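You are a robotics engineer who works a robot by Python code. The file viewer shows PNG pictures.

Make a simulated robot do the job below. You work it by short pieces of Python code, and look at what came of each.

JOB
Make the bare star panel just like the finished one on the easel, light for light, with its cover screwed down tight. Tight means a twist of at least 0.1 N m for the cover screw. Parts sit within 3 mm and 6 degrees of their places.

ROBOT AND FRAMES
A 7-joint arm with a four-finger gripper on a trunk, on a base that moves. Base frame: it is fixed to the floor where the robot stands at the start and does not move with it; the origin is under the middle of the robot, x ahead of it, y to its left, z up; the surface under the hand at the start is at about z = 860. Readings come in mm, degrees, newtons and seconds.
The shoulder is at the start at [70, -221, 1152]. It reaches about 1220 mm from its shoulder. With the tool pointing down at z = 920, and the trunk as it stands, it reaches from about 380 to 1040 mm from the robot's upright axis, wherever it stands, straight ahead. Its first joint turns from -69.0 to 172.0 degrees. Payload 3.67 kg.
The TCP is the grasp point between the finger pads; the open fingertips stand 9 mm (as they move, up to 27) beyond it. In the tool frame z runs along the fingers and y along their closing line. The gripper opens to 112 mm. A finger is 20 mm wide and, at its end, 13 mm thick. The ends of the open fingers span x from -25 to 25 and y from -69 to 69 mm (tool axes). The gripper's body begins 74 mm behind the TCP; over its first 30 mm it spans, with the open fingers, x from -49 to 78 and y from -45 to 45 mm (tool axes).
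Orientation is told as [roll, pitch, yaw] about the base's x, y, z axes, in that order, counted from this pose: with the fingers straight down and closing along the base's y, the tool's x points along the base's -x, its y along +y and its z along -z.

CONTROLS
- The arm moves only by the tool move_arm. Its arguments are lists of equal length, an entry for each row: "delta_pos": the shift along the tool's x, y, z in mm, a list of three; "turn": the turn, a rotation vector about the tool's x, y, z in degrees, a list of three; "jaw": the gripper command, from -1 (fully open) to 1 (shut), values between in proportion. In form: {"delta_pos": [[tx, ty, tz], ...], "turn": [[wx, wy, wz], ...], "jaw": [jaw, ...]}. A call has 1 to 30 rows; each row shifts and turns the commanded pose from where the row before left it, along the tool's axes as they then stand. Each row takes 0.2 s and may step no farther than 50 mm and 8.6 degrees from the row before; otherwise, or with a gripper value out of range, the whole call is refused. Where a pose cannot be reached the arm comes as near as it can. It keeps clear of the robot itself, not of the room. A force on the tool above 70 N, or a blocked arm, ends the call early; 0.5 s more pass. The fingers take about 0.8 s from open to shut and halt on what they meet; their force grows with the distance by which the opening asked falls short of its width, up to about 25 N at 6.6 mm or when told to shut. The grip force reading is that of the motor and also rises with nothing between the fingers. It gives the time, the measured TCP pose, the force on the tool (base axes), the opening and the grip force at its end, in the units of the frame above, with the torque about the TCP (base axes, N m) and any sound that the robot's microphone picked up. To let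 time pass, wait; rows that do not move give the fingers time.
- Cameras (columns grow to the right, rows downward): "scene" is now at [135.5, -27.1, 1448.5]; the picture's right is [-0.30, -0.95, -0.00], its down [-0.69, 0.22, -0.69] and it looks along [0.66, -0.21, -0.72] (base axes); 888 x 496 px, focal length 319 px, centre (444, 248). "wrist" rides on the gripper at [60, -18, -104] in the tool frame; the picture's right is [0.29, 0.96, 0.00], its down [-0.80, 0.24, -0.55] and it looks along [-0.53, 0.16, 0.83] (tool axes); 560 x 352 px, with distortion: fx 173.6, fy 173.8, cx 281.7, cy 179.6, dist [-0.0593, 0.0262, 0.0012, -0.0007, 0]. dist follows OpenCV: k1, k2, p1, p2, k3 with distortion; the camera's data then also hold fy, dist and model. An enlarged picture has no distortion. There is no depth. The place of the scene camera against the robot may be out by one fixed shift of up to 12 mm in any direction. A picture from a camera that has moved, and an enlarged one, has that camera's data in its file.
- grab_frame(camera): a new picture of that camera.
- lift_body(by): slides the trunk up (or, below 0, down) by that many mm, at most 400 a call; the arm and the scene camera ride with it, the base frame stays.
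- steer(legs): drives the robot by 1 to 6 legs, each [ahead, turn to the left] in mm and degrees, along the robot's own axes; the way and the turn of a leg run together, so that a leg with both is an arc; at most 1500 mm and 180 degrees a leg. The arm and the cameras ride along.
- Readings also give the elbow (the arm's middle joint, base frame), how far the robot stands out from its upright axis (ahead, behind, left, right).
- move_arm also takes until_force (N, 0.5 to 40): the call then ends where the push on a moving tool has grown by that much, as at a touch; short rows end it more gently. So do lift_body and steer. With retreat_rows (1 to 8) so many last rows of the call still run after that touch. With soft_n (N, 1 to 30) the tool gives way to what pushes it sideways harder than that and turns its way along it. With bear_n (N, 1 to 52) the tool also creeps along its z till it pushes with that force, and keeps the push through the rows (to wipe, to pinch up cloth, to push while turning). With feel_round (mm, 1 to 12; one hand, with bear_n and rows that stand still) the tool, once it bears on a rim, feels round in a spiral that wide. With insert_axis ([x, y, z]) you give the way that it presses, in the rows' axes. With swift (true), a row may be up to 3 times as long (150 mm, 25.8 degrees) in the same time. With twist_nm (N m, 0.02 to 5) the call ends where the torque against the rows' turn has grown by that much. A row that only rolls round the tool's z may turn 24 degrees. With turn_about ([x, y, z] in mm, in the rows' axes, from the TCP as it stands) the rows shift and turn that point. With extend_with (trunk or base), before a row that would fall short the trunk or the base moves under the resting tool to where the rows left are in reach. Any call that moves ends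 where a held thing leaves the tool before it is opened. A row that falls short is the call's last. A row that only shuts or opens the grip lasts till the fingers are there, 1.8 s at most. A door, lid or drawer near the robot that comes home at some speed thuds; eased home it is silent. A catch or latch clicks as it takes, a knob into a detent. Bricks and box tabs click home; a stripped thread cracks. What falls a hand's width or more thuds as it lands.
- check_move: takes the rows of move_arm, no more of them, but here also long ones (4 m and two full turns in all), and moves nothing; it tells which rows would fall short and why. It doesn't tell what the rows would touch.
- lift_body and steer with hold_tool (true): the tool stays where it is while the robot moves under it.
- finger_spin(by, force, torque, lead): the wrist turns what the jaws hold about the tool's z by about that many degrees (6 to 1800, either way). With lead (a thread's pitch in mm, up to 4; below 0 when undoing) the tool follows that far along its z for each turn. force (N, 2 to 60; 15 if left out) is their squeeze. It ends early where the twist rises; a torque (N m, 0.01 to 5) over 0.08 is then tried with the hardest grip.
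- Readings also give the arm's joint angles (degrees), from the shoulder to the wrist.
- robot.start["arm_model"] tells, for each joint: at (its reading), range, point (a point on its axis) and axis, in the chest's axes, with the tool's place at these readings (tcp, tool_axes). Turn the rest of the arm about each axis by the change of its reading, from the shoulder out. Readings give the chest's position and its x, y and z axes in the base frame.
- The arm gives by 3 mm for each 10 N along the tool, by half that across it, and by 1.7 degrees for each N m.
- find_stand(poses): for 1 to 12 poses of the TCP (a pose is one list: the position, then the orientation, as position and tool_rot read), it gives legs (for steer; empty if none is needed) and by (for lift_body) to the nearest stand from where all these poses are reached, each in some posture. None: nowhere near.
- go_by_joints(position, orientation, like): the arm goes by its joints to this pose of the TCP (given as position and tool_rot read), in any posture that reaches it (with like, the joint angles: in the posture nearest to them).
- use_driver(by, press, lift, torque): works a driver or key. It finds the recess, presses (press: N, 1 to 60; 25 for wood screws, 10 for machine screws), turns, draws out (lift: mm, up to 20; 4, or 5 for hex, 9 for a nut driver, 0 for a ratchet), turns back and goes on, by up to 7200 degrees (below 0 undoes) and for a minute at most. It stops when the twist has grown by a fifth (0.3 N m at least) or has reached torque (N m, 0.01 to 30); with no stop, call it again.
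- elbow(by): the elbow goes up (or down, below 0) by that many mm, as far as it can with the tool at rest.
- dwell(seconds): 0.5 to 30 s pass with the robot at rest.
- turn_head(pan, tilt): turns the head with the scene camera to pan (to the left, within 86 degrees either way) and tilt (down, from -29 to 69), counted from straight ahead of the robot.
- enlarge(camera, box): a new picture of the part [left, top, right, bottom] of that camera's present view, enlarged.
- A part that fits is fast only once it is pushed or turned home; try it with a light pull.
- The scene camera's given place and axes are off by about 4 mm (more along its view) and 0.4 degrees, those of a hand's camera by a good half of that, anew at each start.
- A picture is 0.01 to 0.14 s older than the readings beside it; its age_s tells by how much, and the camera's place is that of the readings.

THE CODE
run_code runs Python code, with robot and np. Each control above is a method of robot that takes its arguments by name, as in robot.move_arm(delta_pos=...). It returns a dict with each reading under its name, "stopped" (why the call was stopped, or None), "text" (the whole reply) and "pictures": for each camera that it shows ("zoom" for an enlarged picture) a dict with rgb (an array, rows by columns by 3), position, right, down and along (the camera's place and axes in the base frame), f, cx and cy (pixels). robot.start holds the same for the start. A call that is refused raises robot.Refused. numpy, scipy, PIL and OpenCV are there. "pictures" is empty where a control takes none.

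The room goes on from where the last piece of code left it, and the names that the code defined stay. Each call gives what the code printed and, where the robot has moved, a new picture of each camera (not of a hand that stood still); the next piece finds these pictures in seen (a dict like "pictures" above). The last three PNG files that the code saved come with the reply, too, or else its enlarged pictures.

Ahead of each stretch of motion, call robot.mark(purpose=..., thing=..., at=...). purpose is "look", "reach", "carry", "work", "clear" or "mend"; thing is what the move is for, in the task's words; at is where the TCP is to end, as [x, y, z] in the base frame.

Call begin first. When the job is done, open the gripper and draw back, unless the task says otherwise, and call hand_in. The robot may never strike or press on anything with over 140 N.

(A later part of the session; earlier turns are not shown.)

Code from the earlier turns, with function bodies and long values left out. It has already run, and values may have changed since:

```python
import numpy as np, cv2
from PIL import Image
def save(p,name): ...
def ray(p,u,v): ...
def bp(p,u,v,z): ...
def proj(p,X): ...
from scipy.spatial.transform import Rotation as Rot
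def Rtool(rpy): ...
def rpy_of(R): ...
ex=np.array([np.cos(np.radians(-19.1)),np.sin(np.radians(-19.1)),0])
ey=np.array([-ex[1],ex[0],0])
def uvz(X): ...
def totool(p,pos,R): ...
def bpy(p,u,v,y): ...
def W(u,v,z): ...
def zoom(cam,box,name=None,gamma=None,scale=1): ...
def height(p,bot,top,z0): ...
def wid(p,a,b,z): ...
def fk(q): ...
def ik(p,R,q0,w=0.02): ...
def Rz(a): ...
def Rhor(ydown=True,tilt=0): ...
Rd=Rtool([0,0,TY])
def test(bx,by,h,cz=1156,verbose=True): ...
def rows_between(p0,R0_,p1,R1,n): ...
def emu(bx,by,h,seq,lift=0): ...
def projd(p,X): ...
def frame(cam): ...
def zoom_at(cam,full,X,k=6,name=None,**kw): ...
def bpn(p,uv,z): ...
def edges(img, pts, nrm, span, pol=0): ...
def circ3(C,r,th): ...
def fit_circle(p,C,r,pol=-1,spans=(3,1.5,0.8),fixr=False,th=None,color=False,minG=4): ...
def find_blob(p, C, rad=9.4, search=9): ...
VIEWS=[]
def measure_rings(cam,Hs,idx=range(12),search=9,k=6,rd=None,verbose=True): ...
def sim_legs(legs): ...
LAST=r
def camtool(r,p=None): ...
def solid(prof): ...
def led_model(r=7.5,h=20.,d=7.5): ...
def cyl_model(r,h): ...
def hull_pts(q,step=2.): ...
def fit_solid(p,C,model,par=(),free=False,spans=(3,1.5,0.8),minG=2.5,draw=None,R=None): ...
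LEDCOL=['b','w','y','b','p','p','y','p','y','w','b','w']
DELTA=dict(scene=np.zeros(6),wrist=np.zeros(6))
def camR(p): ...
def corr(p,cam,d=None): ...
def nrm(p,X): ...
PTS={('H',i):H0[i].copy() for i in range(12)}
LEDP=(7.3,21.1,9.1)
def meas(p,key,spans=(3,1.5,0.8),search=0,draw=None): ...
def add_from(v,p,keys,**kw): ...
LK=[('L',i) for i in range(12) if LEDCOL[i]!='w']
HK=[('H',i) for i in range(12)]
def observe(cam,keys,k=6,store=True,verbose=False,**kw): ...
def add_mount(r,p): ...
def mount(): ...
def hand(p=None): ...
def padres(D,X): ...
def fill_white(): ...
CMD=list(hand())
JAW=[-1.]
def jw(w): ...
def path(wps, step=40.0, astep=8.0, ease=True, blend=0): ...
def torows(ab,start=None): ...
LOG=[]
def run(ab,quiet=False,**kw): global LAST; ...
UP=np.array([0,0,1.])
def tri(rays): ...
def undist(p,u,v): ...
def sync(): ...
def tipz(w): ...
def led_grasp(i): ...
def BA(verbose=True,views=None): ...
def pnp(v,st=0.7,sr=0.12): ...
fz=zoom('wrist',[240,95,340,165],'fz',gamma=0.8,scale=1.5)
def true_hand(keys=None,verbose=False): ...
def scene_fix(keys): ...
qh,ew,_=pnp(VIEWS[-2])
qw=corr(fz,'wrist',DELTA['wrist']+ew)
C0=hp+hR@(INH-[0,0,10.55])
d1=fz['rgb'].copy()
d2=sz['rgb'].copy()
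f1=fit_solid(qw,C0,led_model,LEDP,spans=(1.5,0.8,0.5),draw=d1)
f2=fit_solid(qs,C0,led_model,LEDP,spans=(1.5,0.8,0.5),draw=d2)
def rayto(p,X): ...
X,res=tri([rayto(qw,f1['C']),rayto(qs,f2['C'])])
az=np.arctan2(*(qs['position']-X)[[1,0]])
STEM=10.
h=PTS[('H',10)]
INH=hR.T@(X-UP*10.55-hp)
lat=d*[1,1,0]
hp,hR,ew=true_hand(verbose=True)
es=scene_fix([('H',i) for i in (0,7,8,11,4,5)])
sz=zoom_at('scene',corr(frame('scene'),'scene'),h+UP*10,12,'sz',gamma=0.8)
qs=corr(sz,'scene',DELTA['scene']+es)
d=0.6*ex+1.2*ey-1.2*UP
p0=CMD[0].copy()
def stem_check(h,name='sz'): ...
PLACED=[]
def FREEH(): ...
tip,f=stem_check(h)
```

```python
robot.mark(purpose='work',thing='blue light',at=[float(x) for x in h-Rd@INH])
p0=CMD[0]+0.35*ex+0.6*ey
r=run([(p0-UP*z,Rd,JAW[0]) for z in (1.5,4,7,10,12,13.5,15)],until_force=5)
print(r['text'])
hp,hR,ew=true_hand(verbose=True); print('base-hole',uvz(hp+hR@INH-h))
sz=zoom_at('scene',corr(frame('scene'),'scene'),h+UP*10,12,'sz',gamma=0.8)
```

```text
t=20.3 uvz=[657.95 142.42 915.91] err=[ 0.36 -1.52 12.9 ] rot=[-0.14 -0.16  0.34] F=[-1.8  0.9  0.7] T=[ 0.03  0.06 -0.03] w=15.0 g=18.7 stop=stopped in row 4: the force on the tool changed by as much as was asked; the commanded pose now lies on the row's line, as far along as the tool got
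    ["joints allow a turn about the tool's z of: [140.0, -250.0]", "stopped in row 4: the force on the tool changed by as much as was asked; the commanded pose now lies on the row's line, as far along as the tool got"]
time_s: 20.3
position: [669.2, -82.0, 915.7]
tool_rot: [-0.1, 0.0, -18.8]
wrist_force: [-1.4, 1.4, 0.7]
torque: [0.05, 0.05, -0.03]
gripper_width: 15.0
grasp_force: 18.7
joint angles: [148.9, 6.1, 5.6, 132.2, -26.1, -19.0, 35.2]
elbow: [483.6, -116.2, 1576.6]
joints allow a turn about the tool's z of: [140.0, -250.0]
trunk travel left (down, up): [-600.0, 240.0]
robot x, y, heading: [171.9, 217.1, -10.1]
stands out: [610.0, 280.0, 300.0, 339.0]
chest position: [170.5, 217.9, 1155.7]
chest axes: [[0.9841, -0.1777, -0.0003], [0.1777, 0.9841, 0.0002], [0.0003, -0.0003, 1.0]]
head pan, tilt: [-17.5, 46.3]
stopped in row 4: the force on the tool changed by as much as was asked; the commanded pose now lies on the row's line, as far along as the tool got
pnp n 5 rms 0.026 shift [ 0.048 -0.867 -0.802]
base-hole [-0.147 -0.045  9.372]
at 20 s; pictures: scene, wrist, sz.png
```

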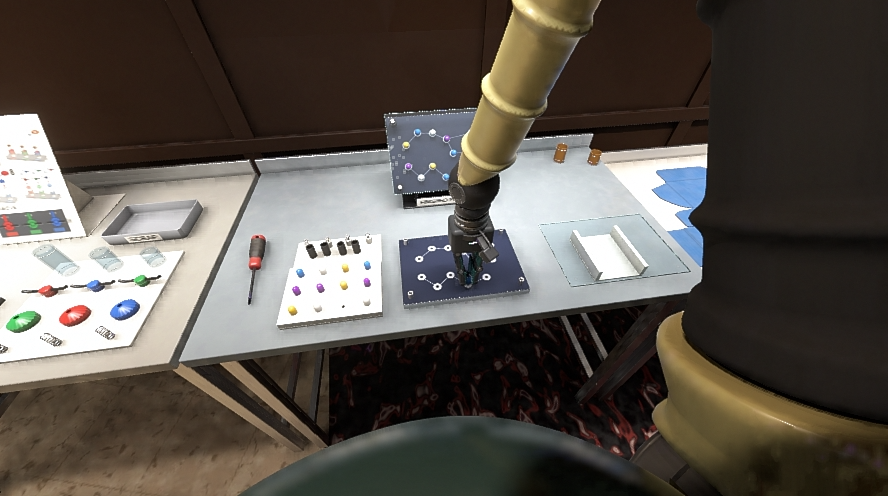

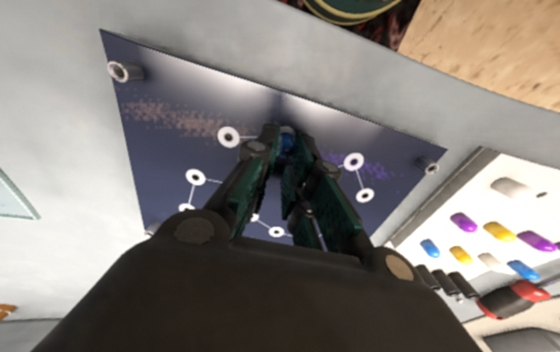

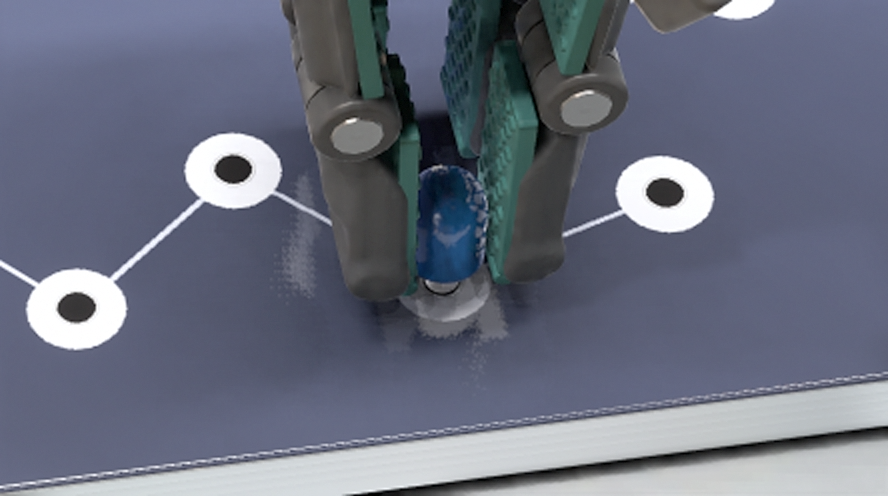

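```python
CMD[0][2]=hp[2]+0.3
p0=CMD[0].copy()
r=run([(p0-UP*z,Rd,JAW[0]) for z in (1.5,3,4.5)],until_force=14)
hp,hR,ew=true_hand(verbose=True); print('base-hole',uvz(hp+hR@INH-h))
sz=zoom_at('scene',corr(frame('scene'),'scene'),h+UP*10,16,'sz',gamma=0.7)
```

```text
t=21.1 uvz=[657.47 140.94 913.95] err=[-0.12 -3.    3.05] rot=[-0.    0.03  0.26] F=[-0.4  1.2  3.3] T=[-0.    0.07 -0.02] w=15.0 g=18.9 stop=None
    ["joints allow a turn about the tool's z of: [140.0, -250.0]"]
pnp n 5 rms 0.021 shift [ 0.582  0.524 -1.462]
base-hole [-0.133 -0.111  6.779]
at 21 s; pictures: scene, wrist, sz.png
```

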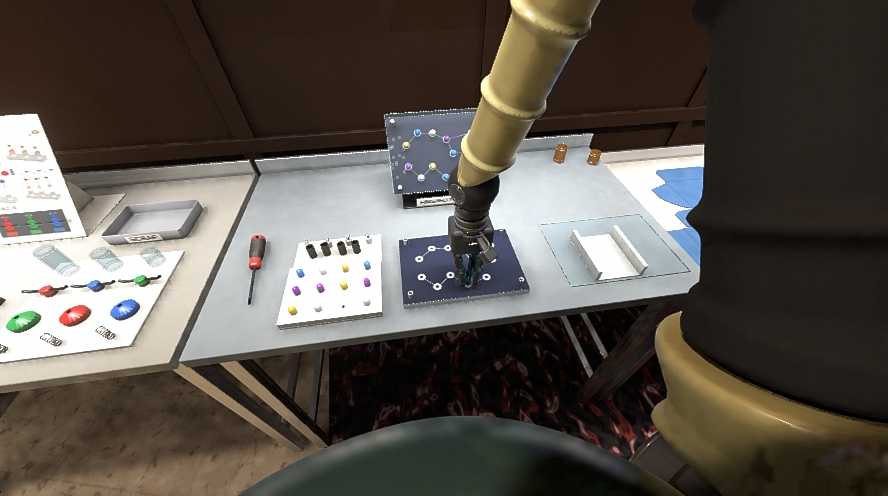

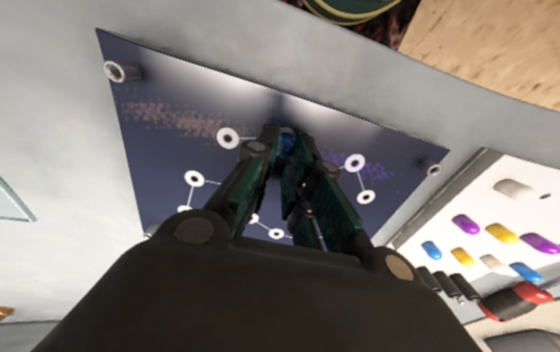

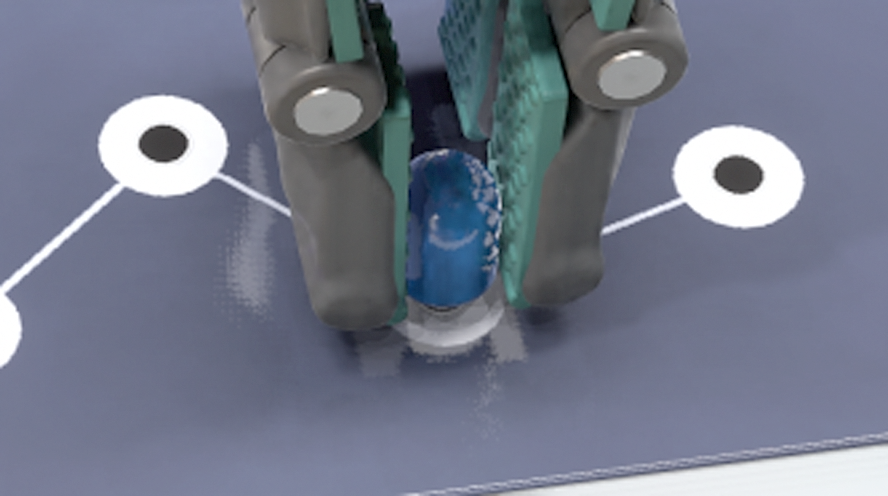

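```python
p0=CMD[0].copy()
r=run([(p0-UP*z,Rd,JAW[0]) for z in (2.5,5,7,8.5,9.5,10.3)],until_force=13)
hp,hR,ew=true_hand(verbose=True); print('base-hole',uvz(hp+hR@INH-h))
sz=zoom_at('scene',corr(frame('scene'),'scene'),h+UP*10,16,'sz',gamma=0.7)
```

```text
t=22.7 uvz=[657.06 141.39 906.59] err=[-0.52 -2.55  5.99] rot=[ 0.   -0.01  0.32] F=[ 1.  -1.4 15.9] T=[-0.01  0.15  0.04] w=15.0 g=19.0 stop=None
    ["joints allow a turn about the tool's z of: [150.0, -250.0]", 'heard: snap']
pnp n 5 rms 0.02 shift [ 0.575  0.093 -0.679]
base-hole [-0.535 -0.122  0.196]
at 23 s; pictures: scene, wrist, sz.png
```

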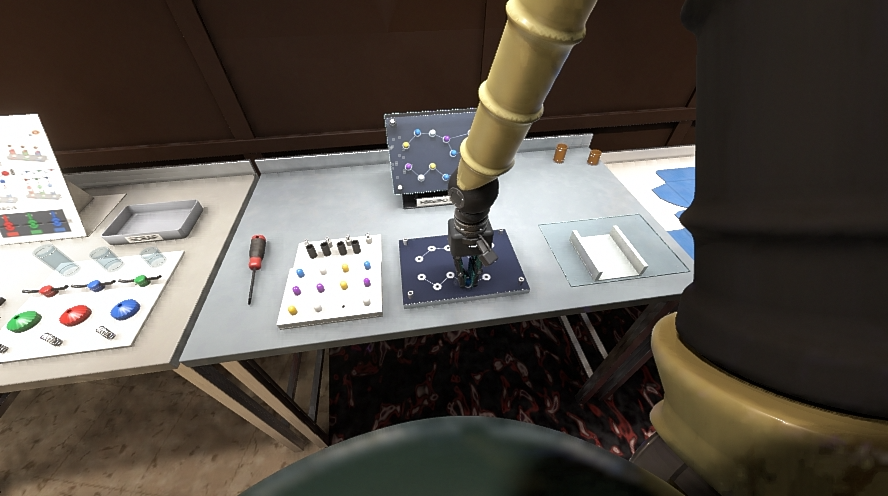

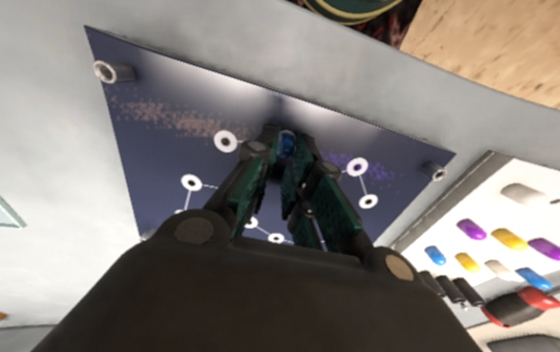

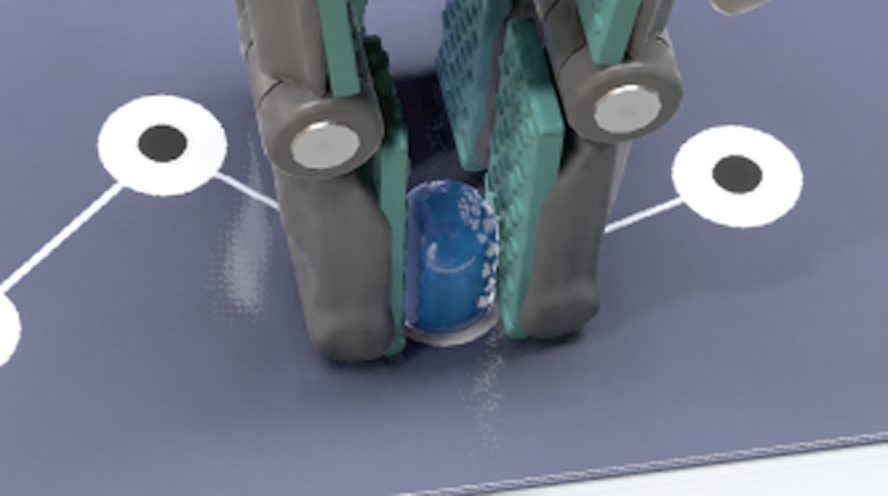

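```python
PLACED.append(10); TAKEN=[10]
def curve(wps,acc=550.,rnd=8.,v0=25.,v1=12.,wmax=36.):
    # wps: (pos,R,jaw,vmax on the way to it); rounded corners, limited acceleration; rows of 0.2 s
    P_=[CMD[0]]+[np.array(w[0],float) for w in wps]; R_=[CMD[1]]+[w[1] for w in wps]; J_=[JAW[0]]+[w[2] for w in wps]
    pts=[P_[0]];Rs_=[R_[0]];js=[J_[0]];vm=[wps[0][3]];ds=[]
    for i,w in enumerate(wps):
        rv=Rot.from_matrix(R_[i].T@R_[i+1]).as_rotvec(); L=max(np.linalg.norm(P_[i+1]-P_[i]),np.degrees(np.linalg.norm(rv))/wmax*w[3],0.5); n=int(np.ceil(L))
        for k in range(1,n+1):
            t=k/n; pts.append(P_[i]+t*(P_[i+1]-P_[i]));Rs_.append(R_[i]@Rot.from_rotvec(t*rv).as_matrix());js.append(J_[i]+t*(J_[i+1]-J_[i]));vm.append(w[3]);ds.append(L/n)
    pts=np.array(pts);vm=np.array(vm,float);ds=np.array(ds);N=len(pts)
    if rnd:
        sm=pts.copy()
        for i in range(N): k=int(min(rnd*1.7,i,N-1-i)); sm[i]=pts[i-k:i+k+1].mean(0)
        pts=sm
    vm[0]=min(vm[0],v0);vm[-1]=min(vm[-1],v1)
    for i in range(1,N): vm[i]=min(vm[i],np.sqrt(vm[i-1]**2+2*acc*ds[i-1]))
    for i in range(N-2,-1,-1): vm[i]=min(vm[i],np.sqrt(vm[i+1]**2+2*acc*0.6*ds[i]))
    T=np.r_[0,np.cumsum(ds/((vm[1:]+vm[:-1])/2))]; n=int(np.ceil(T[-1]/0.2)); out=[]
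    for t in np.linspace(0,T[-1],n+1)[1:]:
        x=np.interp(t,T,np.arange(N)); i=min(int(x),N-2); a=x-i
        out.append((pts[i]*(1-a)+pts[i+1]*a,Rs_[i]@Rot.from_rotvec(a*Rot.from_matrix(Rs_[i].T@Rs_[i+1]).as_rotvec()).as_matrix(),js[i]*(1-a)+js[i+1]*a))
    return out
def hop(end,R,jaw,ztop,start=None,vup=110.,vdn=90.,jaw0=None,R0_=None,low=26.):
    s=CMD[0] if start is None else start; Ra=CMD[1] if R0_ is None else R0_; j0=JAW[0] if jaw0 is None else jaw0
    d=(end-s)*[1,1,0]; L=np.linalg.norm(d); u=d/max(L,1e-6); b=min(14.,L/3)
    z1=max(s[2]+1,min(s[2]+low,ztop-6)); z2=max(end[2]+1,min(end[2]+low,ztop-6))
    return [(np.r_[s[:2],z1],Ra,j0,vup),(np.r_[(s+u*b)[:2],ztop],Ra,j0,170.),(np.r_[(end-u*b)[:2],ztop],R,jaw,235.),(np.r_[end[:2],z2],R,jaw,150.),(end,R,jaw,vdn)]
def pre(ab,fn):
    # build rows that follow on from the rows ab
    keep=(CMD[0].copy(),CMD[1].copy(),JAW[0]); CMD[0],CMD[1],JAW[0]=ab[-1][0].copy(),ab[-1][1].copy(),ab[-1][2]
    try: out=fn()
    finally: CMD[0],CMD[1],JAW[0]=keep
    return ab+out
BIAS=dict(tray=-0.8*ex+1.9*ey+1.0*UP,panel=-0.7*ex+2.1*ey+1.0*UP)
_meas=meas
def meas(p,key,spans=(3,1.5,0.8),search=0,draw=None):
    if key[0]=='T':
        f=fit_circle(p,PTS[key],3.75,pol=1,spans=(2,1,.6)); return f if f and f['inl']>0.75 and 3.3<f['r']<4.2 else None
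    return _meas(p,key,spans,search,draw)
def set_T():
    for i in range(12): PTS[('T',i)]=PTS[('L',i)]-UP*10.55
set_T()
def TRAYK(): return [k for k in LK if k[1] not in TAKEN]+[('T',i) for i in TAKEN]
def release_rows(unload,w=24):
    p=CMD[0]+UP*unload; return [(p,CMD[1],JAW[0]),(p+UP*0.3,CMD[1],jw(w))]
def goto_led(i,name,unload):
    t=led_grasp(i)
    robot.mark(purpose='clear',thing='light in the panel',at=[float(x) for x in CMD[0]+UP*unload])
    run(release_rows(unload),quiet=True)
    robot.mark(purpose='reach',thing=name+' light',at=[float(x) for x in t])
    ab=curve(hop(t+BIAS['tray'],Rd,jw(24),t[2]+42))
    return run(ab)
def look_led(i,pic=True):
    hp,hR,ew=true_hand(TRAYK()+FREEH()); n=len(VIEWS[-1]['obs'])
    loc=hR.T@(PTS[('L',i)]-hp)
    fz=zoom('wrist',[240,105,340,175],'fz' if pic else None,gamma=0.8,scale=1.5); qw=corr(fz,'wrist',DELTA['wrist']+ew)
    f=fit_solid(qw,PTS[('L',i)],led_model,LEDP,spans=(1.5,.8,.5))
    print('n',n,'led in hand by map',loc.round(2),'direct',f and ((hR.T@(f['C']-hp)).round(2),round(f['inl'],2)),'cmd-true',uvz(CMD[0]-hp).round(2))
    return hp,hR,loc
r=goto_led(11,'white',4.6)
hp,hR,loc=look_led(11)
v,dev=observe('scene',FREEH()+TRAYK(),store=False); print({k:uvz(d)[:2].round(2) for k,d in dev.items()})
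sz=zoom_at('scene',corr(frame('scene'),'scene'),h+UP*10,10,'sz',gamma=0.7)
```

```text
t=25.7 uvz=[637.88 361.7  908.61] err=[ 0.15 -2.57  0.03] rot=[-0.05  0.06  0.33] F=[-0.1  0.5 -0.5] T=[-0.04 -0.   -0.01] w=23.8 g=0.1 stop=None
    ["joints allow a turn about the tool's z of: [20.0, -270.0]"]
n 12 led in hand by map [14.14  0.9  19.97] direct (array([14.26,  1.05, 19.97]), np.float64(0.68)) cmd-true [0.05 2.7  0.18]
{('H', 0): array([0.06, 0.01]), ('H', 1): array([0.05, 0.03]), ('H', 2): array([0.09, 0.06]), ('H', 3): array([0.09, 0.06]), ('H', 4): array([0.11, 0.04]), ('H', 5): array([0.09, 0.03]), ('H', 6): array([0.05, 0.06]), ('H', 7): array([0.1 , 0.01]), ('H', 8): array([0.1 , 0.02]), ('H', 9): array([0.08, 0.06]), ('H', 11): array([0.1 , 0.03]), ('L', 0): array([0.08, 0.  ]), ('L', 4): array([ 0.06, -0.  ]), ('L', 5): array([0.05, 0.02]), ('L', 8): array([0.07, 0.01]), ('T', 10): array([0.03, 0.02])}
at 26 s; pictures: scene, wrist, fz.png, sz.png
```

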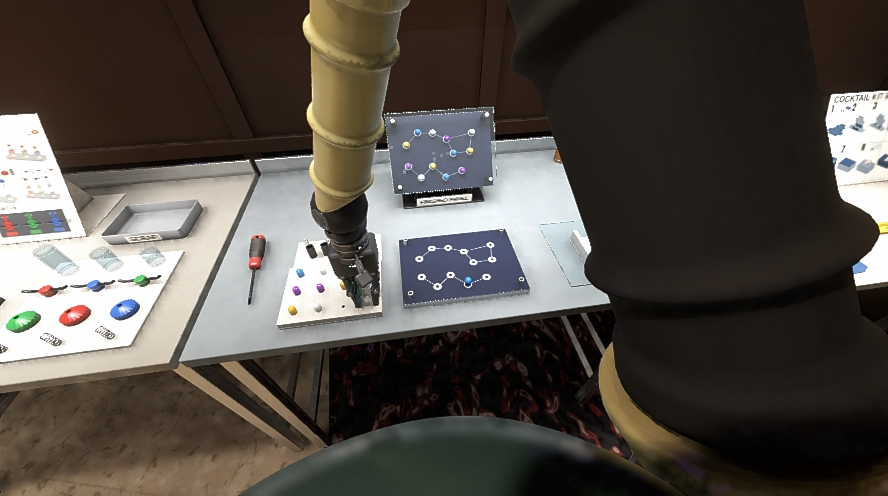

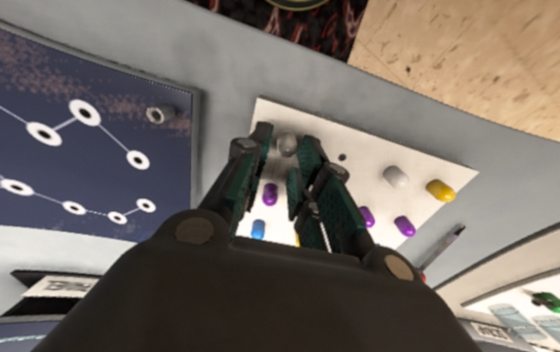

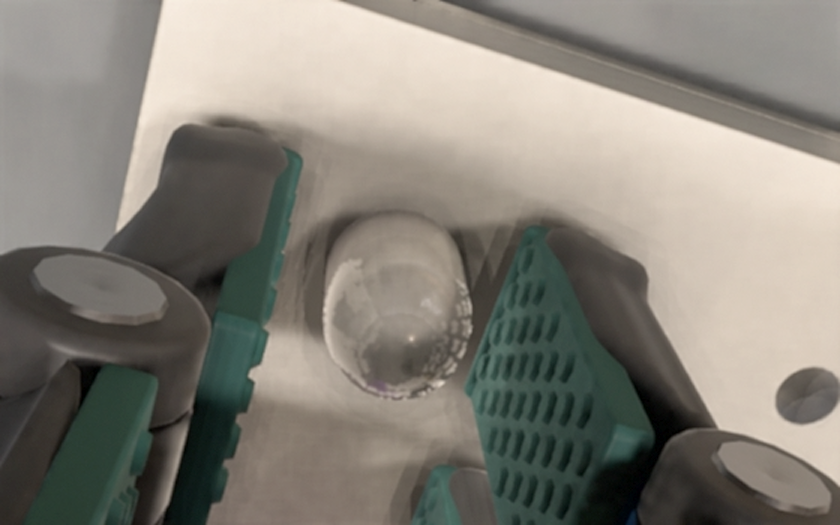

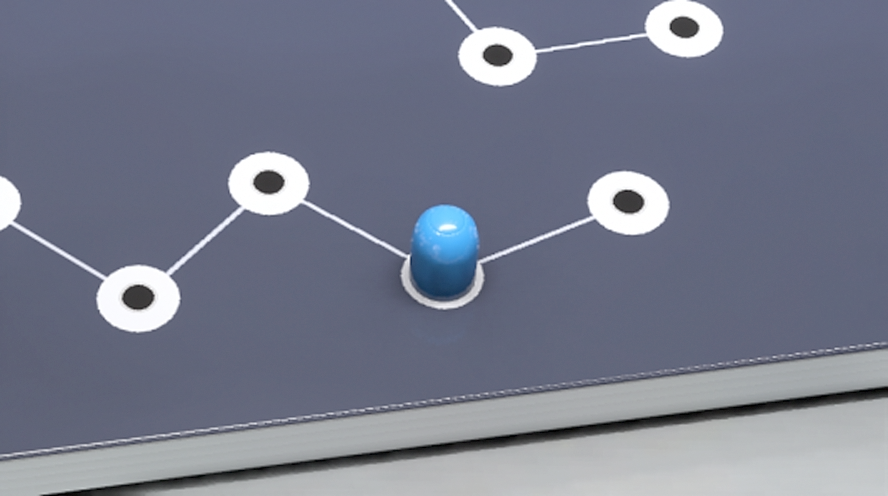

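```python
def grip_led(i,loc,hole,name):
    global INH
    c=Rd@np.array([0,loc[1]+0.1,(loc[2]-19.2)*0.8]); 
    if abs(loc[1]+0.1)<0.4: c=np.zeros(3)
    p=CMD[0]+c
    rows=([(p,Rd,jw(19))] if c.any() else [])+[(p,Rd,jw(6))]
    r=run(rows,quiet=True)
    hp,hR,ew=true_hand(TRAYK()+FREEH()); l=hR.T@(PTS[('L',i)]-hp)
    INH=np.array([l[0],-0.1,l[2]+10.55]); print('grip w',r['gripper_width'],'F',uvz(r['wrist_force']).round(1),'in hand',l.round(2))
    assert 13.5<r['gripper_width']<16.5
    TAKEN.append(i)
def carry_led(hole,name):
    h=PTS[('H',hole)]; t=h+UP*3-Rd@(INH+[0,0,STEM])
    robot.mark(purpose='carry',thing=name+' light',at=[float(x) for x in h-Rd@INH])
    s=CMD[0]; ab=pre([(s+UP*3,Rd,JAW[0])],lambda:curve(hop(t+BIAS['panel'],Rd,JAW[0],s[2]+44,low=30,vup=100,vdn=80),v0=35))
    r=run(ab); assert r['stopped'] is None and r['gripper_width']>13
    return h
grip_led(11,loc,8,'white'); h=carry_led(8,'white'); tip,f=stem_check(h)
```

```text
grip w 15.3 F [-0.2 -0.5 -0.6] in hand [14.36 -0.65 20.09]
t=28.8 uvz=[660.79 210.53 921.29] err=[-0.33 -1.13  0.74] rot=[-0.02 -0.11  0.23] F=[-0.7 -0.4 -0.1] T=[ 0.02 -0.03  0.05] w=15.3 g=20.1 stop=None
    ["joints allow a turn about the tool's z of: [110.0, -250.0]"]
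n 6 tip-hole wrist [-0.99 -0.12  4.56] scene (array([-1.27, -0.11,  4.56]), np.float64(0.9)) cmd-true [ 0.35  2.08 -0.58]
at 29 s; pictures: scene, wrist, sz.png
```

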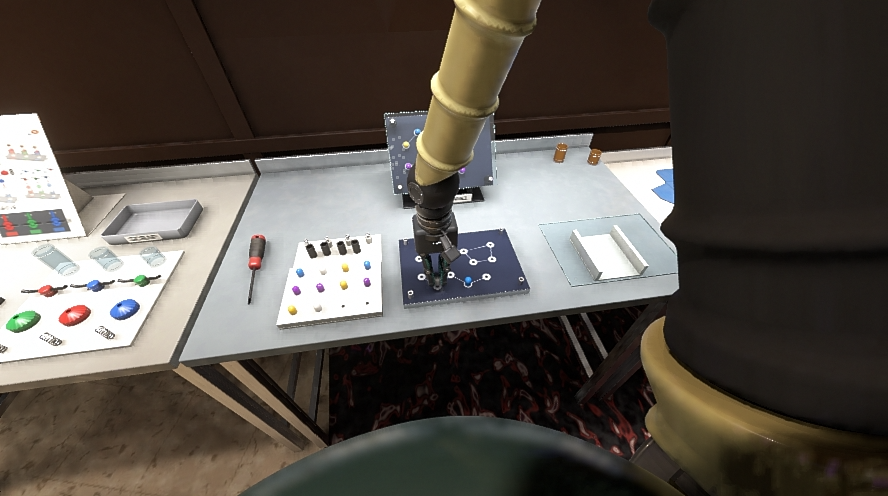

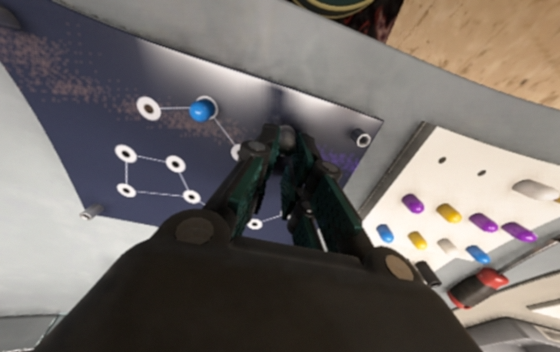

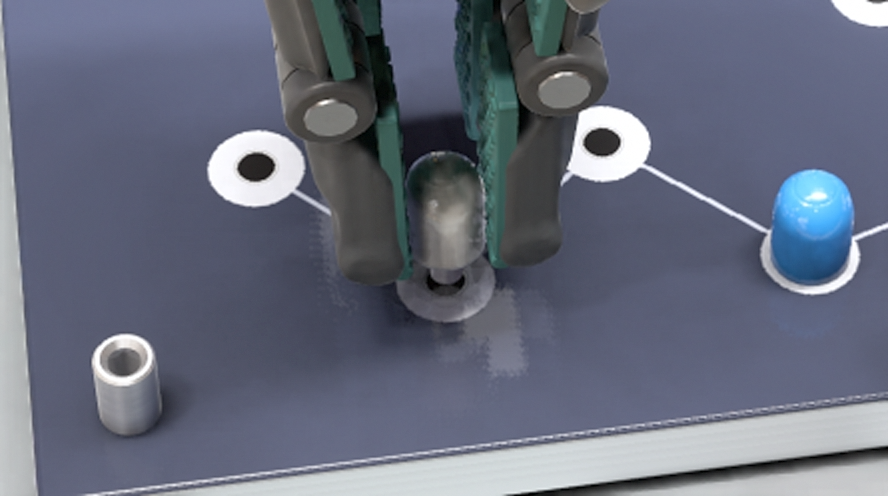

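```python
def insert_led(hole,name,tip,f):
    h=PTS[('H',hole)]; e=tip-h
    if f and f['inl']>0.5 and np.linalg.norm((f['C']-tip)[:2])<1.2: e=0.5*(e+f['C']-h)
    gap=e[2]; p0=CMD[0]-e*[1,1,0]
    robot.mark(purpose='work',thing=name+' light',at=[float(x) for x in h-Rd@INH])
    zs=[gap*0.35,gap*0.75]+[gap+z for z in (0.6,2.6,5,7.5,10,12,13.5,14.6)]
    r=run([(p0-UP*z,Rd,JAW[0]) for z in zs],until_force=17)
    hp,hR,ew=true_hand(FREEH()+TRAYK()); b=hp+hR@INH-h; print('base-hole',uvz(b).round(2),'cmd-true',uvz(CMD[0]-hp).round(2))
    if r['stopped']: CMD[0][2]=hp[2]-r['wrist_force'][2]*0.3+BIAS['panel'][2]
    ok=('snap' in r['text']) and b[2]<0.8
    if ok: PLACED.append(hole)
    return ok,max(0,r['wrist_force'][2])*0.3
BIAS['panel']=0.0*ex+2.1*ey-0.4*UP; BIAS['tray']=0.0*ex+2.5*ey-0.3*UP
ok,unl=insert_led(8,'white',tip,f); print(ok,unl)
```

```text
t=31.1 uvz=[662.96 209.31 906.39] err=[ 0.71 -2.48  5.  ] rot=[-0.07  0.26  0.23] F=[-1.7  0.6 14.1] T=[ 0.02  0.23 -0.01] w=15.3 g=20.8 stop=None
    ["joints allow a turn about the tool's z of: [110.0, -250.0]", 'heard: snap']
base-hole [ 0.16 -0.12 -0.17] cmd-true [ 0.14  2.23 -4.93]
True 4.2299999999999995
at 31 s; pictures: scene, wrist, 551_zoom.png, 552_zoom.png, 553_zoom.png
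```

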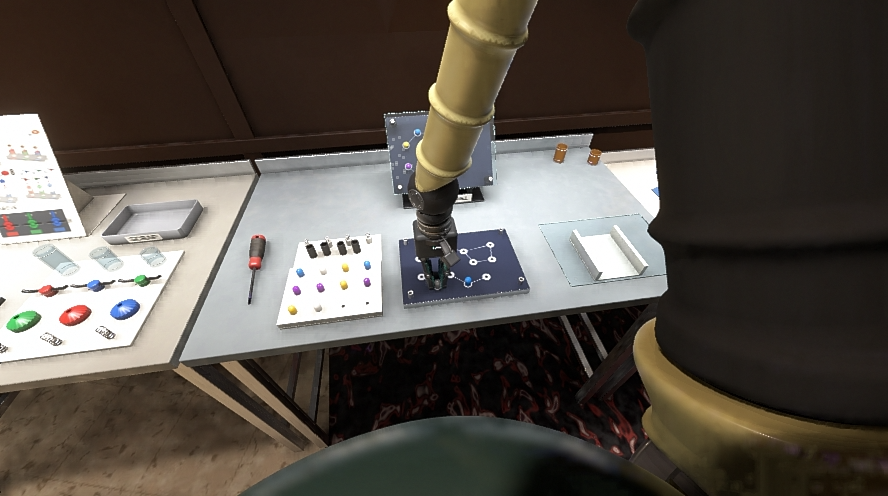

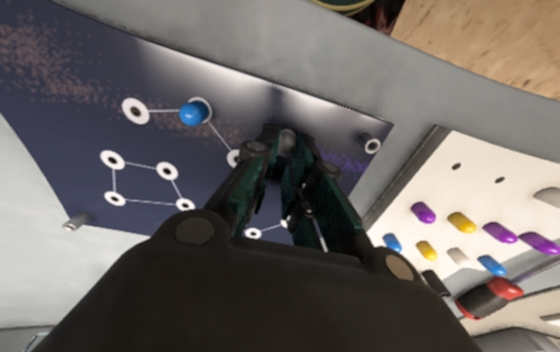

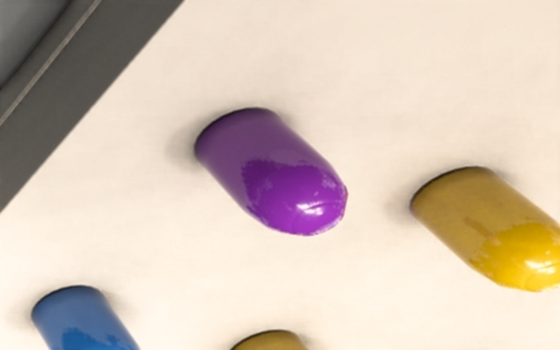

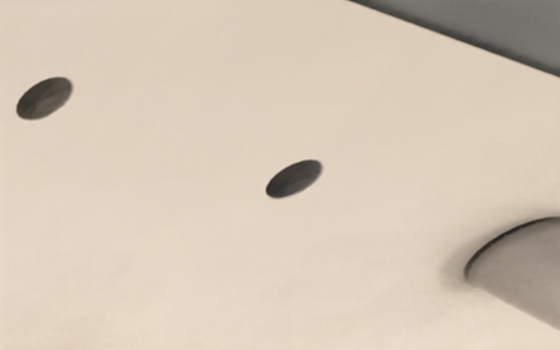

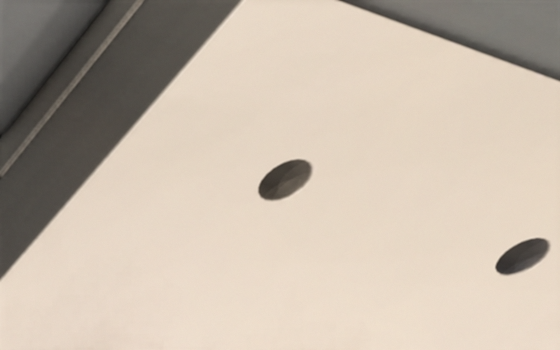

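```python
_meas2=meas
def meas(p,key,spans=(3,1.5,0.8),search=0,draw=None):
    if key[0]=='M':
        f=fit_solid(p,PTS[key],led_model,LEDP,spans=(1.2,.8,.5)); return f if f and f['inl']>0.7 else None
    return _meas2(p,key,spans,search,draw)
def set_M():
    for i in range(12): PTS[('M',i)]=PTS[('H',i)]+UP*10.55
set_M()
def FREEH(): return [('H',i) for i in range(12) if i not in PLACED]+([('M',i) for i in PLACED] if len(PLACED)>=6 else [])
WANT=['y','b','w','p','w','y','b','p','w','y','b','p']; NAME=dict(y='yellow',b='blue',w='white',p='purple')
def still():
    v,dev=observe('scene',FREEH()+TRAYK(),store=False)
    a=[d for k,d in dev.items() if k[0] in 'HM'];b=[d for k,d in dev.items() if k[0] in 'LT']
    a=np.median(a,0);b=np.median(b,0) if b else a; print('panel',uvz(a)[:2].round(2),'tray',uvz(b)[:2].round(2)); return max(np.abs(a).max(),np.abs(b).max())<0.5
def cycle(i,hole):
    global unl
    assert LEDCOL[i]==WANT[hole] and i not in TAKEN and hole not in PLACED
    name=NAME[WANT[hole]]; print('---',name,i,'->',hole)
    r=goto_led(i,name,unl); assert r['stopped'] is None
    hp,hR,loc=look_led(i); assert still() and abs(loc[1])<3 and abs(loc[0]-15)<3 and abs(loc[2]-19.2)<2
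    BIAS['tray']=0.5*BIAS['tray']+0.5*(CMD[0]-hp)
    grip_led(i,loc,hole,name); h=carry_led(hole,name); tip,f=stem_check(h)
    assert np.linalg.norm((tip-h)[:2])<2.5 and len(VIEWS[-1]['obs'])>=3 and (f is None or np.linalg.norm((f['C']-tip)[:2])<1.0)
    BIAS['panel']=BIAS['panel']-0.5*(tip-h-UP*3)
    ok,unl=insert_led(hole,name,tip,f); assert ok
cycle(7,11); cycle(8,9)
sz=zoom_at('scene',corr(frame('scene'),'scene'),W(700,150,880),6,'sz',gamma=0.8)
```

```text
--- purple 7 -> 11
t=33.8 uvz=[687.7  363.06 908.41] err=[-0.89 -2.15  1.14] rot=[-0.09 -0.15  0.12] F=[ 0.5  0.1 -0.6] T=[ 0.02 -0.02 -0.01] w=23.9 g=0.1 stop=None
    ["joints allow a turn about the tool's z of: [30.0, -260.0]"]
n 10 led in hand by map [14.2   0.7  19.17] direct (array([14.3 ,  0.92, 19.17]), np.float64(0.55)) cmd-true [ 0.86  3.1  -0.37]
panel [0.15 0.13] tray [0.1  0.16]
grip w 15.2 F [ 0.6 -0.4 -0.6] in hand [14.68 -0.49 18.76]
t=37.8 uvz=[672.16  96.06 918.3 ] err=[-0.68 -1.58  0.48] rot=[ 0.01 -0.2   0.25] F=[0.6 1.1 0.3] T=[ 0.   -0.01  0.02] w=15.2 g=20.2 stop=None
    ["joints allow a turn about the tool's z of: [160.0, -240.0]"]
n 3 tip-hole wrist [-0.54 -0.33  2.14] scene (array([-0.67,  0.01,  2.14]), np.float64(0.425)) cmd-true [0.66 2.31 0.41]
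t=40.1 uvz=[673.56  94.72 905.33] err=[ 0.18 -3.25  4.25] rot=[-0.03 -0.15  0.25] F=[-1.8  0.5  8.8] T=[-0.01  0.15 -0.02] w=15.2 g=20.1 stop=None
    ["joints allow a turn about the tool's z of: [170.0, -240.0]", 'heard: snap']
base-hole [ 0.38 -0.18  0.08] cmd-true [ 0.17  2.54 -4.23]
--- yellow 8 -> 9
t=45.0 uvz=[637.9  513.74 908.22] err=[-0.17 -1.48  0.98] rot=[-0.07 -0.06  0.21] F=[ 0.2 -0.2  0.6] T=[-0.    0.01  0.02] w=24.1 g=0.0 stop=None
    ["joints allow a turn about the tool's z of: [30.0, -270.0]"]
n 8 led in hand by map [15.38 -1.69 19.24] direct (array([15.49, -1.4 , 19.24]), np.float64(0.49)) cmd-true [ 0.06  1.03 -0.42]
panel [0.17 0.03] tray [0.08 0.04]
grip w 15.3 F [-1.   0.4  0.2] in hand [15.18  0.46 18.84]
t=48.9 uvz=[691.39 176.61 917.67] err=[ 0.25 -1.34 -0.66] rot=[0.08 0.04 0.22] F=[ 0.7 -0.6 -0.6] T=[ 0.04 -0.01  0.01] w=15.3 g=19.7 stop=None
    ["joints allow a turn about the tool's z of: [180.0, -250.0]"]
n 4 tip-hole wrist [ 1.09 -0.1   2.75] scene (array([ 0.84, -0.06,  2.75]), np.float64(0.95)) cmd-true [-0.82  2.32  0.28]
t=51.1 uvz=[690.28 176.57 904.35] err=[ 0.1  -1.45  3.38] rot=[-0.03 -0.08  0.3 ] F=[ 1.5 -4.8 11.8] T=[-0.07  0.14  0.06] w=15.3 g=19.3 stop=None
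    ["joints allow a turn about the tool's z of: [190.0, -250.0]", 'heard: snap']
base-hole [-0.01  0.06 -0.14] cmd-true [-0.69  2.14 -4.18]
at 51 s; pictures: scene, wrist, fz.png, sz.png
```

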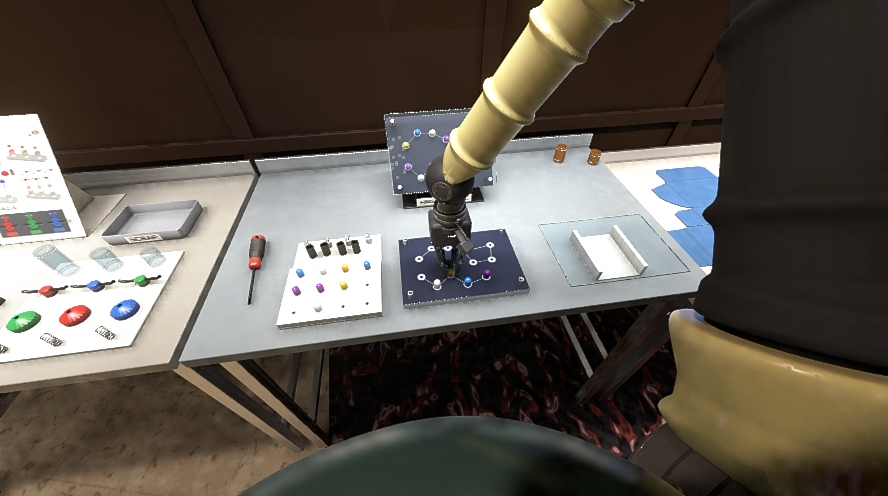

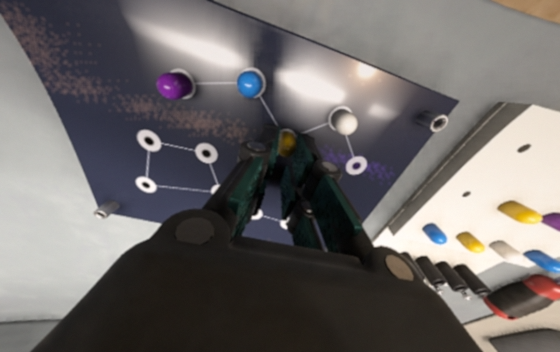

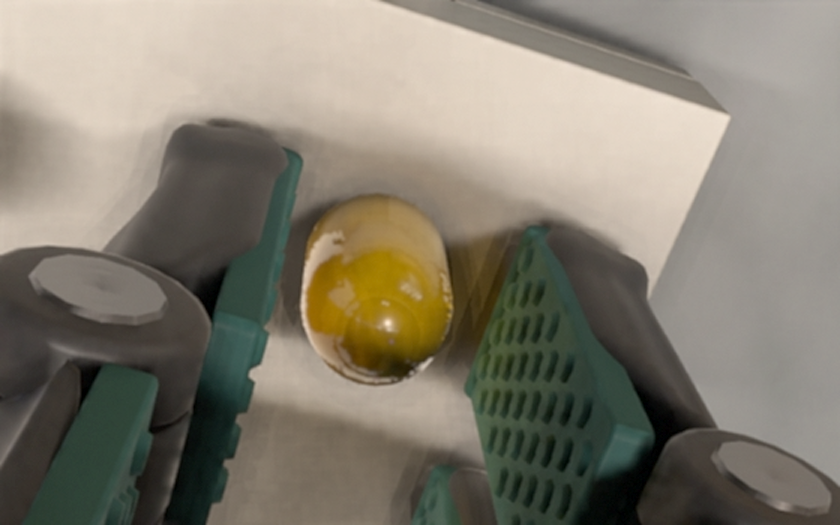

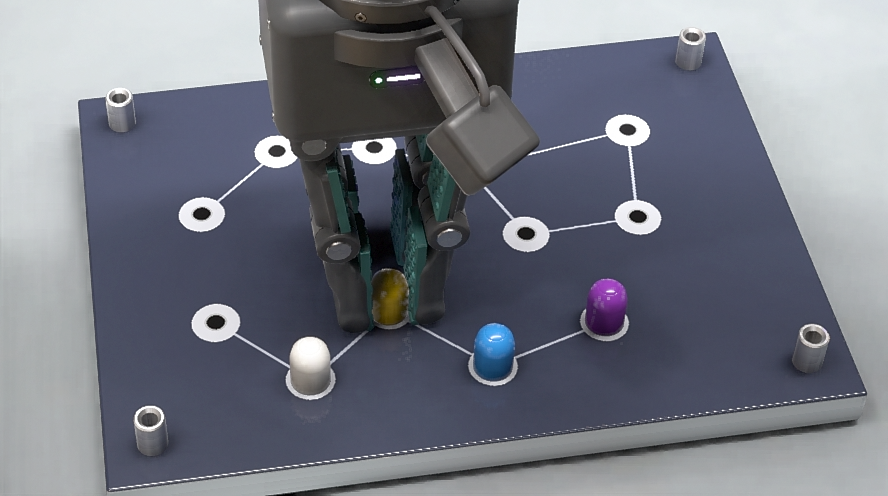

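```python
es=scene_fix(FREEH()); qs=corr(sz,'scene',DELTA['scene']+es); zH=PTS[('H',0)][2]
def post_model(r=5.9,h=18.,c=0.5): return solid([(r,-9.),(r,h-9-c),(r-c,h-9)])
ppx=[(150,431),(811,349),(690,49),(120,110)]  # FL FR BR BL
ims=[]
for i,uv in enumerate(ppx):
    C=bp(qs,*uv,zH+9); p=zoom_at('scene',corr(frame('scene'),'scene'),C,12); q=corr(p,'scene',DELTA['scene']+es); d=p['rgb'].copy()
    f=fit_solid(q,C,cyl_model,(5.9,18),free=True,draw=d); print(uvz(f['C']),f['par'],f['inl'],f['rms']); PTS[('P',i)]=f['C']
    c=proj(q,C).astype(int); ims.append(cv2.resize(d[c[1]-70:c[1]+70,c[0]-55:c[0]+55],None,fx=2,fy=2))
Image.fromarray(np.hstack(ims)).save('posts.png')
def grip_led(i,loc,hole,name):
    global INH
    c=Rd@np.array([0,(loc[1]+0.1)*0.7,(loc[2]-19.2)*0.7])
    if abs(loc[1]+0.1)<0.6: c=np.zeros(3)
    p=CMD[0]+c
    rows=([(p,Rd,jw(19))] if c.any() else [])+[(p,Rd,jw(6))]
    r=run(rows,quiet=True)
    hp,hR,ew=true_hand(TRAYK()+FREEH()); l=hR.T@(PTS[('L',i)]-hp)
    INH=np.array([l[0]+0.15,-0.1,l[2]+10.55]); print('grip w',r['gripper_width'],'F',uvz(r['wrist_force']).round(1),'in hand',l.round(2))
    assert 13.5<r['gripper_width']<16.5
    TAKEN.append(i)
def FREEH(): return [('H',i) for i in range(12) if i not in PLACED]+[('M',i) for i in PLACED]
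BIAS['tray']=0.2*ex+1.6*ey-0.4*UP
cycle(4,7); print(LAST['joint angles'],LAST['elbow'])
BIAS['tray']=0.4*ex+2.8*ey-0.4*UP
cycle(3,6); print(LAST['joint angles'],LAST['elbow'])
```

```text
[303.069 257.57  884.906] [  1.087 896.009] 0.06 0.10064954579770233
[627.652  25.517 884.906] [ 5.524 15.054] 0.6159420289855072 0.05578308543976918
[791.069  26.613 884.906] [ 5.608 14.054] 0.8717948717948718 0.08670328040036746
[789.758 270.213 884.906] [ 5.689 14.519] 0.6693548387096774 0.07590340587697751
--- purple 4 -> 7
t=54.7 uvz=[687.26 513.76 907.42] err=[-0.64 -0.61  0.25] rot=[-0.16  0.01  0.29] F=[ 1.  -0.3  3. ] T=[ 0.05 -0.07  0.02] w=23.7 g=0.0 stop=None
    ["joints allow a turn about the tool's z of: [50.0, -270.0]"]
n 8 led in hand by map [14.78 -1.54 19.14] direct (array([14.75, -1.78, 19.14]), np.float64(0.59)) cmd-true [ 0.37 -0.07 -0.34]
panel [0.29 0.17] tray [0.16 0.22]
grip w 15.2 F [ 1.4  0.5 -0.4] in hand [14.63 -0.3  18.9 ]
t=58.3 uvz=[694.14 243.94 918.99] err=[ 0.36 -0.15  0.47] rot=[-0.05 -0.02  0.38] F=[-0.1 -0.4  0. ] T=[-0.01 -0.03  0.03] w=15.2 g=19.8 stop=None
    ["joints allow a turn about the tool's z of: [160.0, -250.0]"]
n 6 tip-hole wrist [-0.34  1.87  3.85] scene (array([-0.36,  1.84,  3.85]), np.float64(0.8)) cmd-true [ 0.05  0.32 -0.69]
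t=60.5 uvz=[695.29 241.39 905.05] err=[ 1.16 -0.84  4.98] rot=[0.26 0.11 0.21] F=[ 0.3  2.5 15.1] T=[ 0.07  0.22 -0.05] w=15.2 g=19.9 stop=None
    ["joints allow a turn about the tool's z of: [170.0, -250.0]", 'heard: snap']
base-hole [-0.21 -0.18 -0.17] cmd-true [ 0.22  0.71 -5.09]
[139.9, 12.7, 22.6, 123.7, -50.4, -31.1, 65.0] [530.7, -173.1, 1521.4]
--- blue 3 -> 6
t=63.4 uvz=[738.32 364.84 907.96] err=[-0.66 -0.94  0.79] rot=[-0.09 -0.1   0.21] F=[-1.  -1.   1.1] T=[-0.02  0.07  0.03] w=23.9 g=0.0 stop=None
    ["joints allow a turn about the tool's z of: [120.0, -260.0]"]
n 8 led in hand by map [14.61 -1.45 19.08] direct (array([14.72, -1.27, 19.08]), np.float64(0.58)) cmd-true [ 0.84  1.26 -0.36]
panel [0.18 0.14] tray [0.09 0.11]
grip w 15.0 F [-0.2 -1.1  1.3] in hand [15.17 -0.72 18.74]
t=67.2 uvz=[722.14 115.74 918.56] err=[ 0.84 -1.46  0.65] rot=[-0.13 -0.12  0.18] F=[ 0.4 -0.1  0. ] T=[-0.01 -0.01 -0.02] w=15.0 g=20.9 stop=None
    ["joints allow a turn about the tool's z of: [200.0, -240.0]"]
n 4 tip-hole wrist [0.31 0.97 3.89] scene (array([0.58, 0.95, 3.89]), np.float64(0.95)) cmd-true [-0.34  0.28 -1.19]
t=69.5 uvz=[721.03 116.62 904.87] err=[0.17 0.39 5.44] rot=[0.07 0.22 0.16] F=[ 0.9  2.4 16.8] T=[ 0.03  0.22 -0.05] w=15.0 g=20.5 stop=None
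    ["joints allow a turn about the tool's z of: [200.0, -240.0]", 'heard: snap']
base-hole [-0.39 -0.18 -0.21] cmd-true [-0.22  0.57 -5.52]
[142.7, 24.5, 13.7, 124.1, -55.8, -34.1, 55.7] [474.7, -275.8, 1507.7]
at 70 s; pictures: scene, wrist, posts.png, fz.png, sz.png
```

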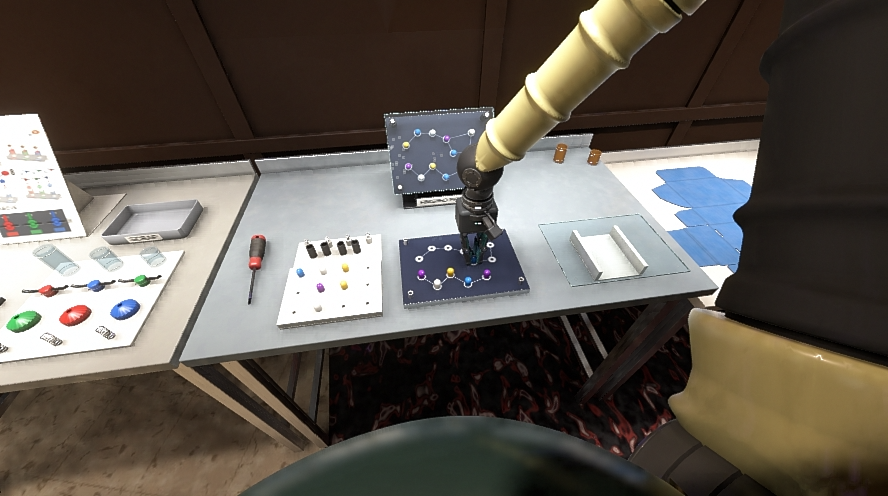

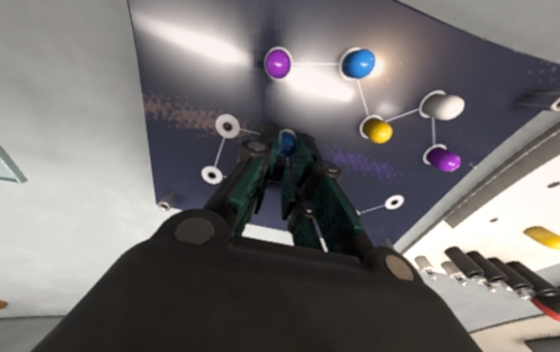

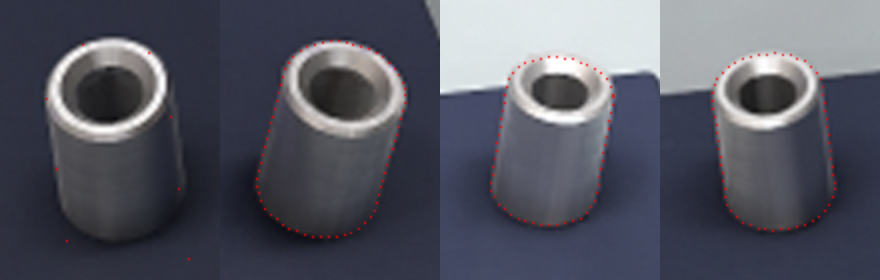

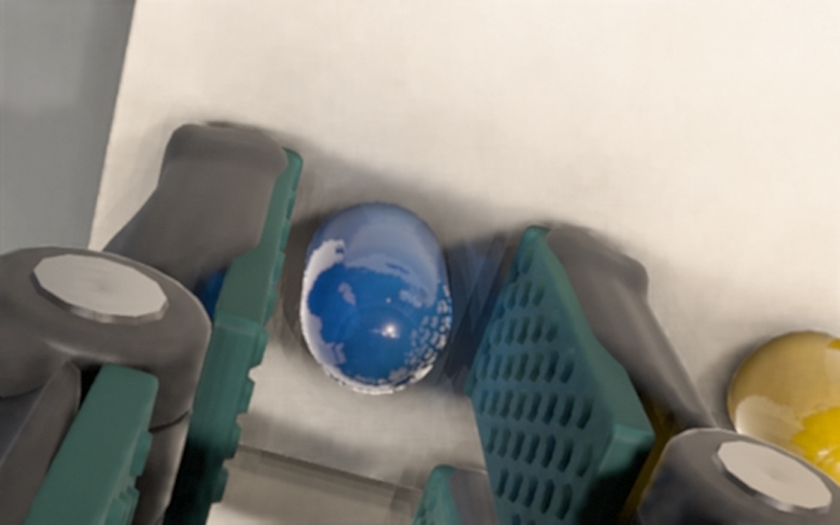

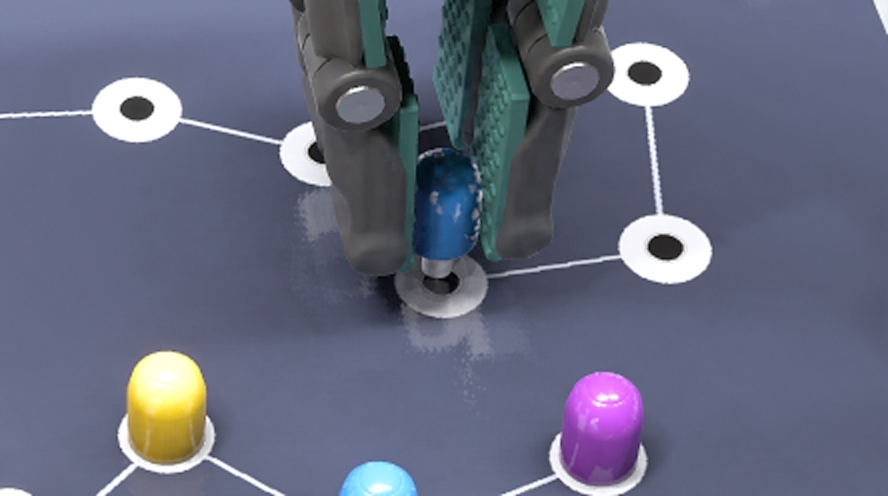

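```python
BIAS['panel']=-0.1*ex+0.5*ey-0.9*UP; BIAS['tray']=0.5*ex+0.8*ey-0.4*UP
cycle(6,5); cycle(2,0); cycle(5,3); print(LAST['joint angles'],LAST['elbow'])
sz=zoom_at('scene',corr(frame('scene'),'scene'),W(700,150,880),6,'sz',gamma=0.8)
```

```text
--- yellow 6 -> 5
t=72.9 uvz=[687.78 413.96 907.13] err=[-0.96  0.48 -0.04] rot=[-0.07 -0.16  0.24] F=[1.1 2.2 3.5] T=[0.02 0.05 0.02] w=24.0 g=0.1 stop=None
    ["joints allow a turn about the tool's z of: [80.0, -260.0]"]
n 8 led in hand by map [15.27 -0.69 19.09] direct (array([14.86, -0.3 , 19.09]), np.float64(0.6)) cmd-true [ 0.32  0.05 -0.41]
panel [ 0.15 -0.  ] tray [-0.02  0.09]
grip w 15.3 F [-0.2  0.   3.3] in hand [15.35 -0.4  18.56]
t=77.7 uvz=[723.53  69.68 915.24] err=[-0.16 -0.64 -1.89] rot=[ 0.17 -0.1   0.09] F=[ 0.5 -0.2 -0.5] T=[ 0.   -0.04  0.03] w=15.3 g=21.1 stop=None
    ["joints allow a turn about the tool's z of: [210.0, -240.0]"]
n 2 tip-hole wrist [-0.06 -0.69  0.64] scene (array([-0.08, -0.8 ,  0.64]), np.float64(0.75)) cmd-true [0.07 1.24 1.42]
Traceback (most recent call last):
  File "code34", line 3, in <module>
    cycle(6,5); cycle(2,0); cycle(5,3); print(LAST['joint angles'],LAST['elbow'])
    ~~~~~^^^^^
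  File "code32", line 24, in cycle
    assert np.linalg.norm((tip-h)[:2])<2.5 and len(VIEWS[-1]['obs'])>=3 and (f is None or np.linalg.norm((f['C']-tip)[:2])<1.0)
           ^^^^^^^^^^^^^^^^^^^^^^^^^^^^^^^^^^^^^^^^^^^^^^^^^^^^^^^^^^^^^^^^^^^^^^^^^^^^^^^^^^^^^^^^^^^^^^^^^^^^^^^^^^^^^^^^^^^^
AssertionError
at 78 s; pictures: scene, wrist, fz.png, sz.png
```

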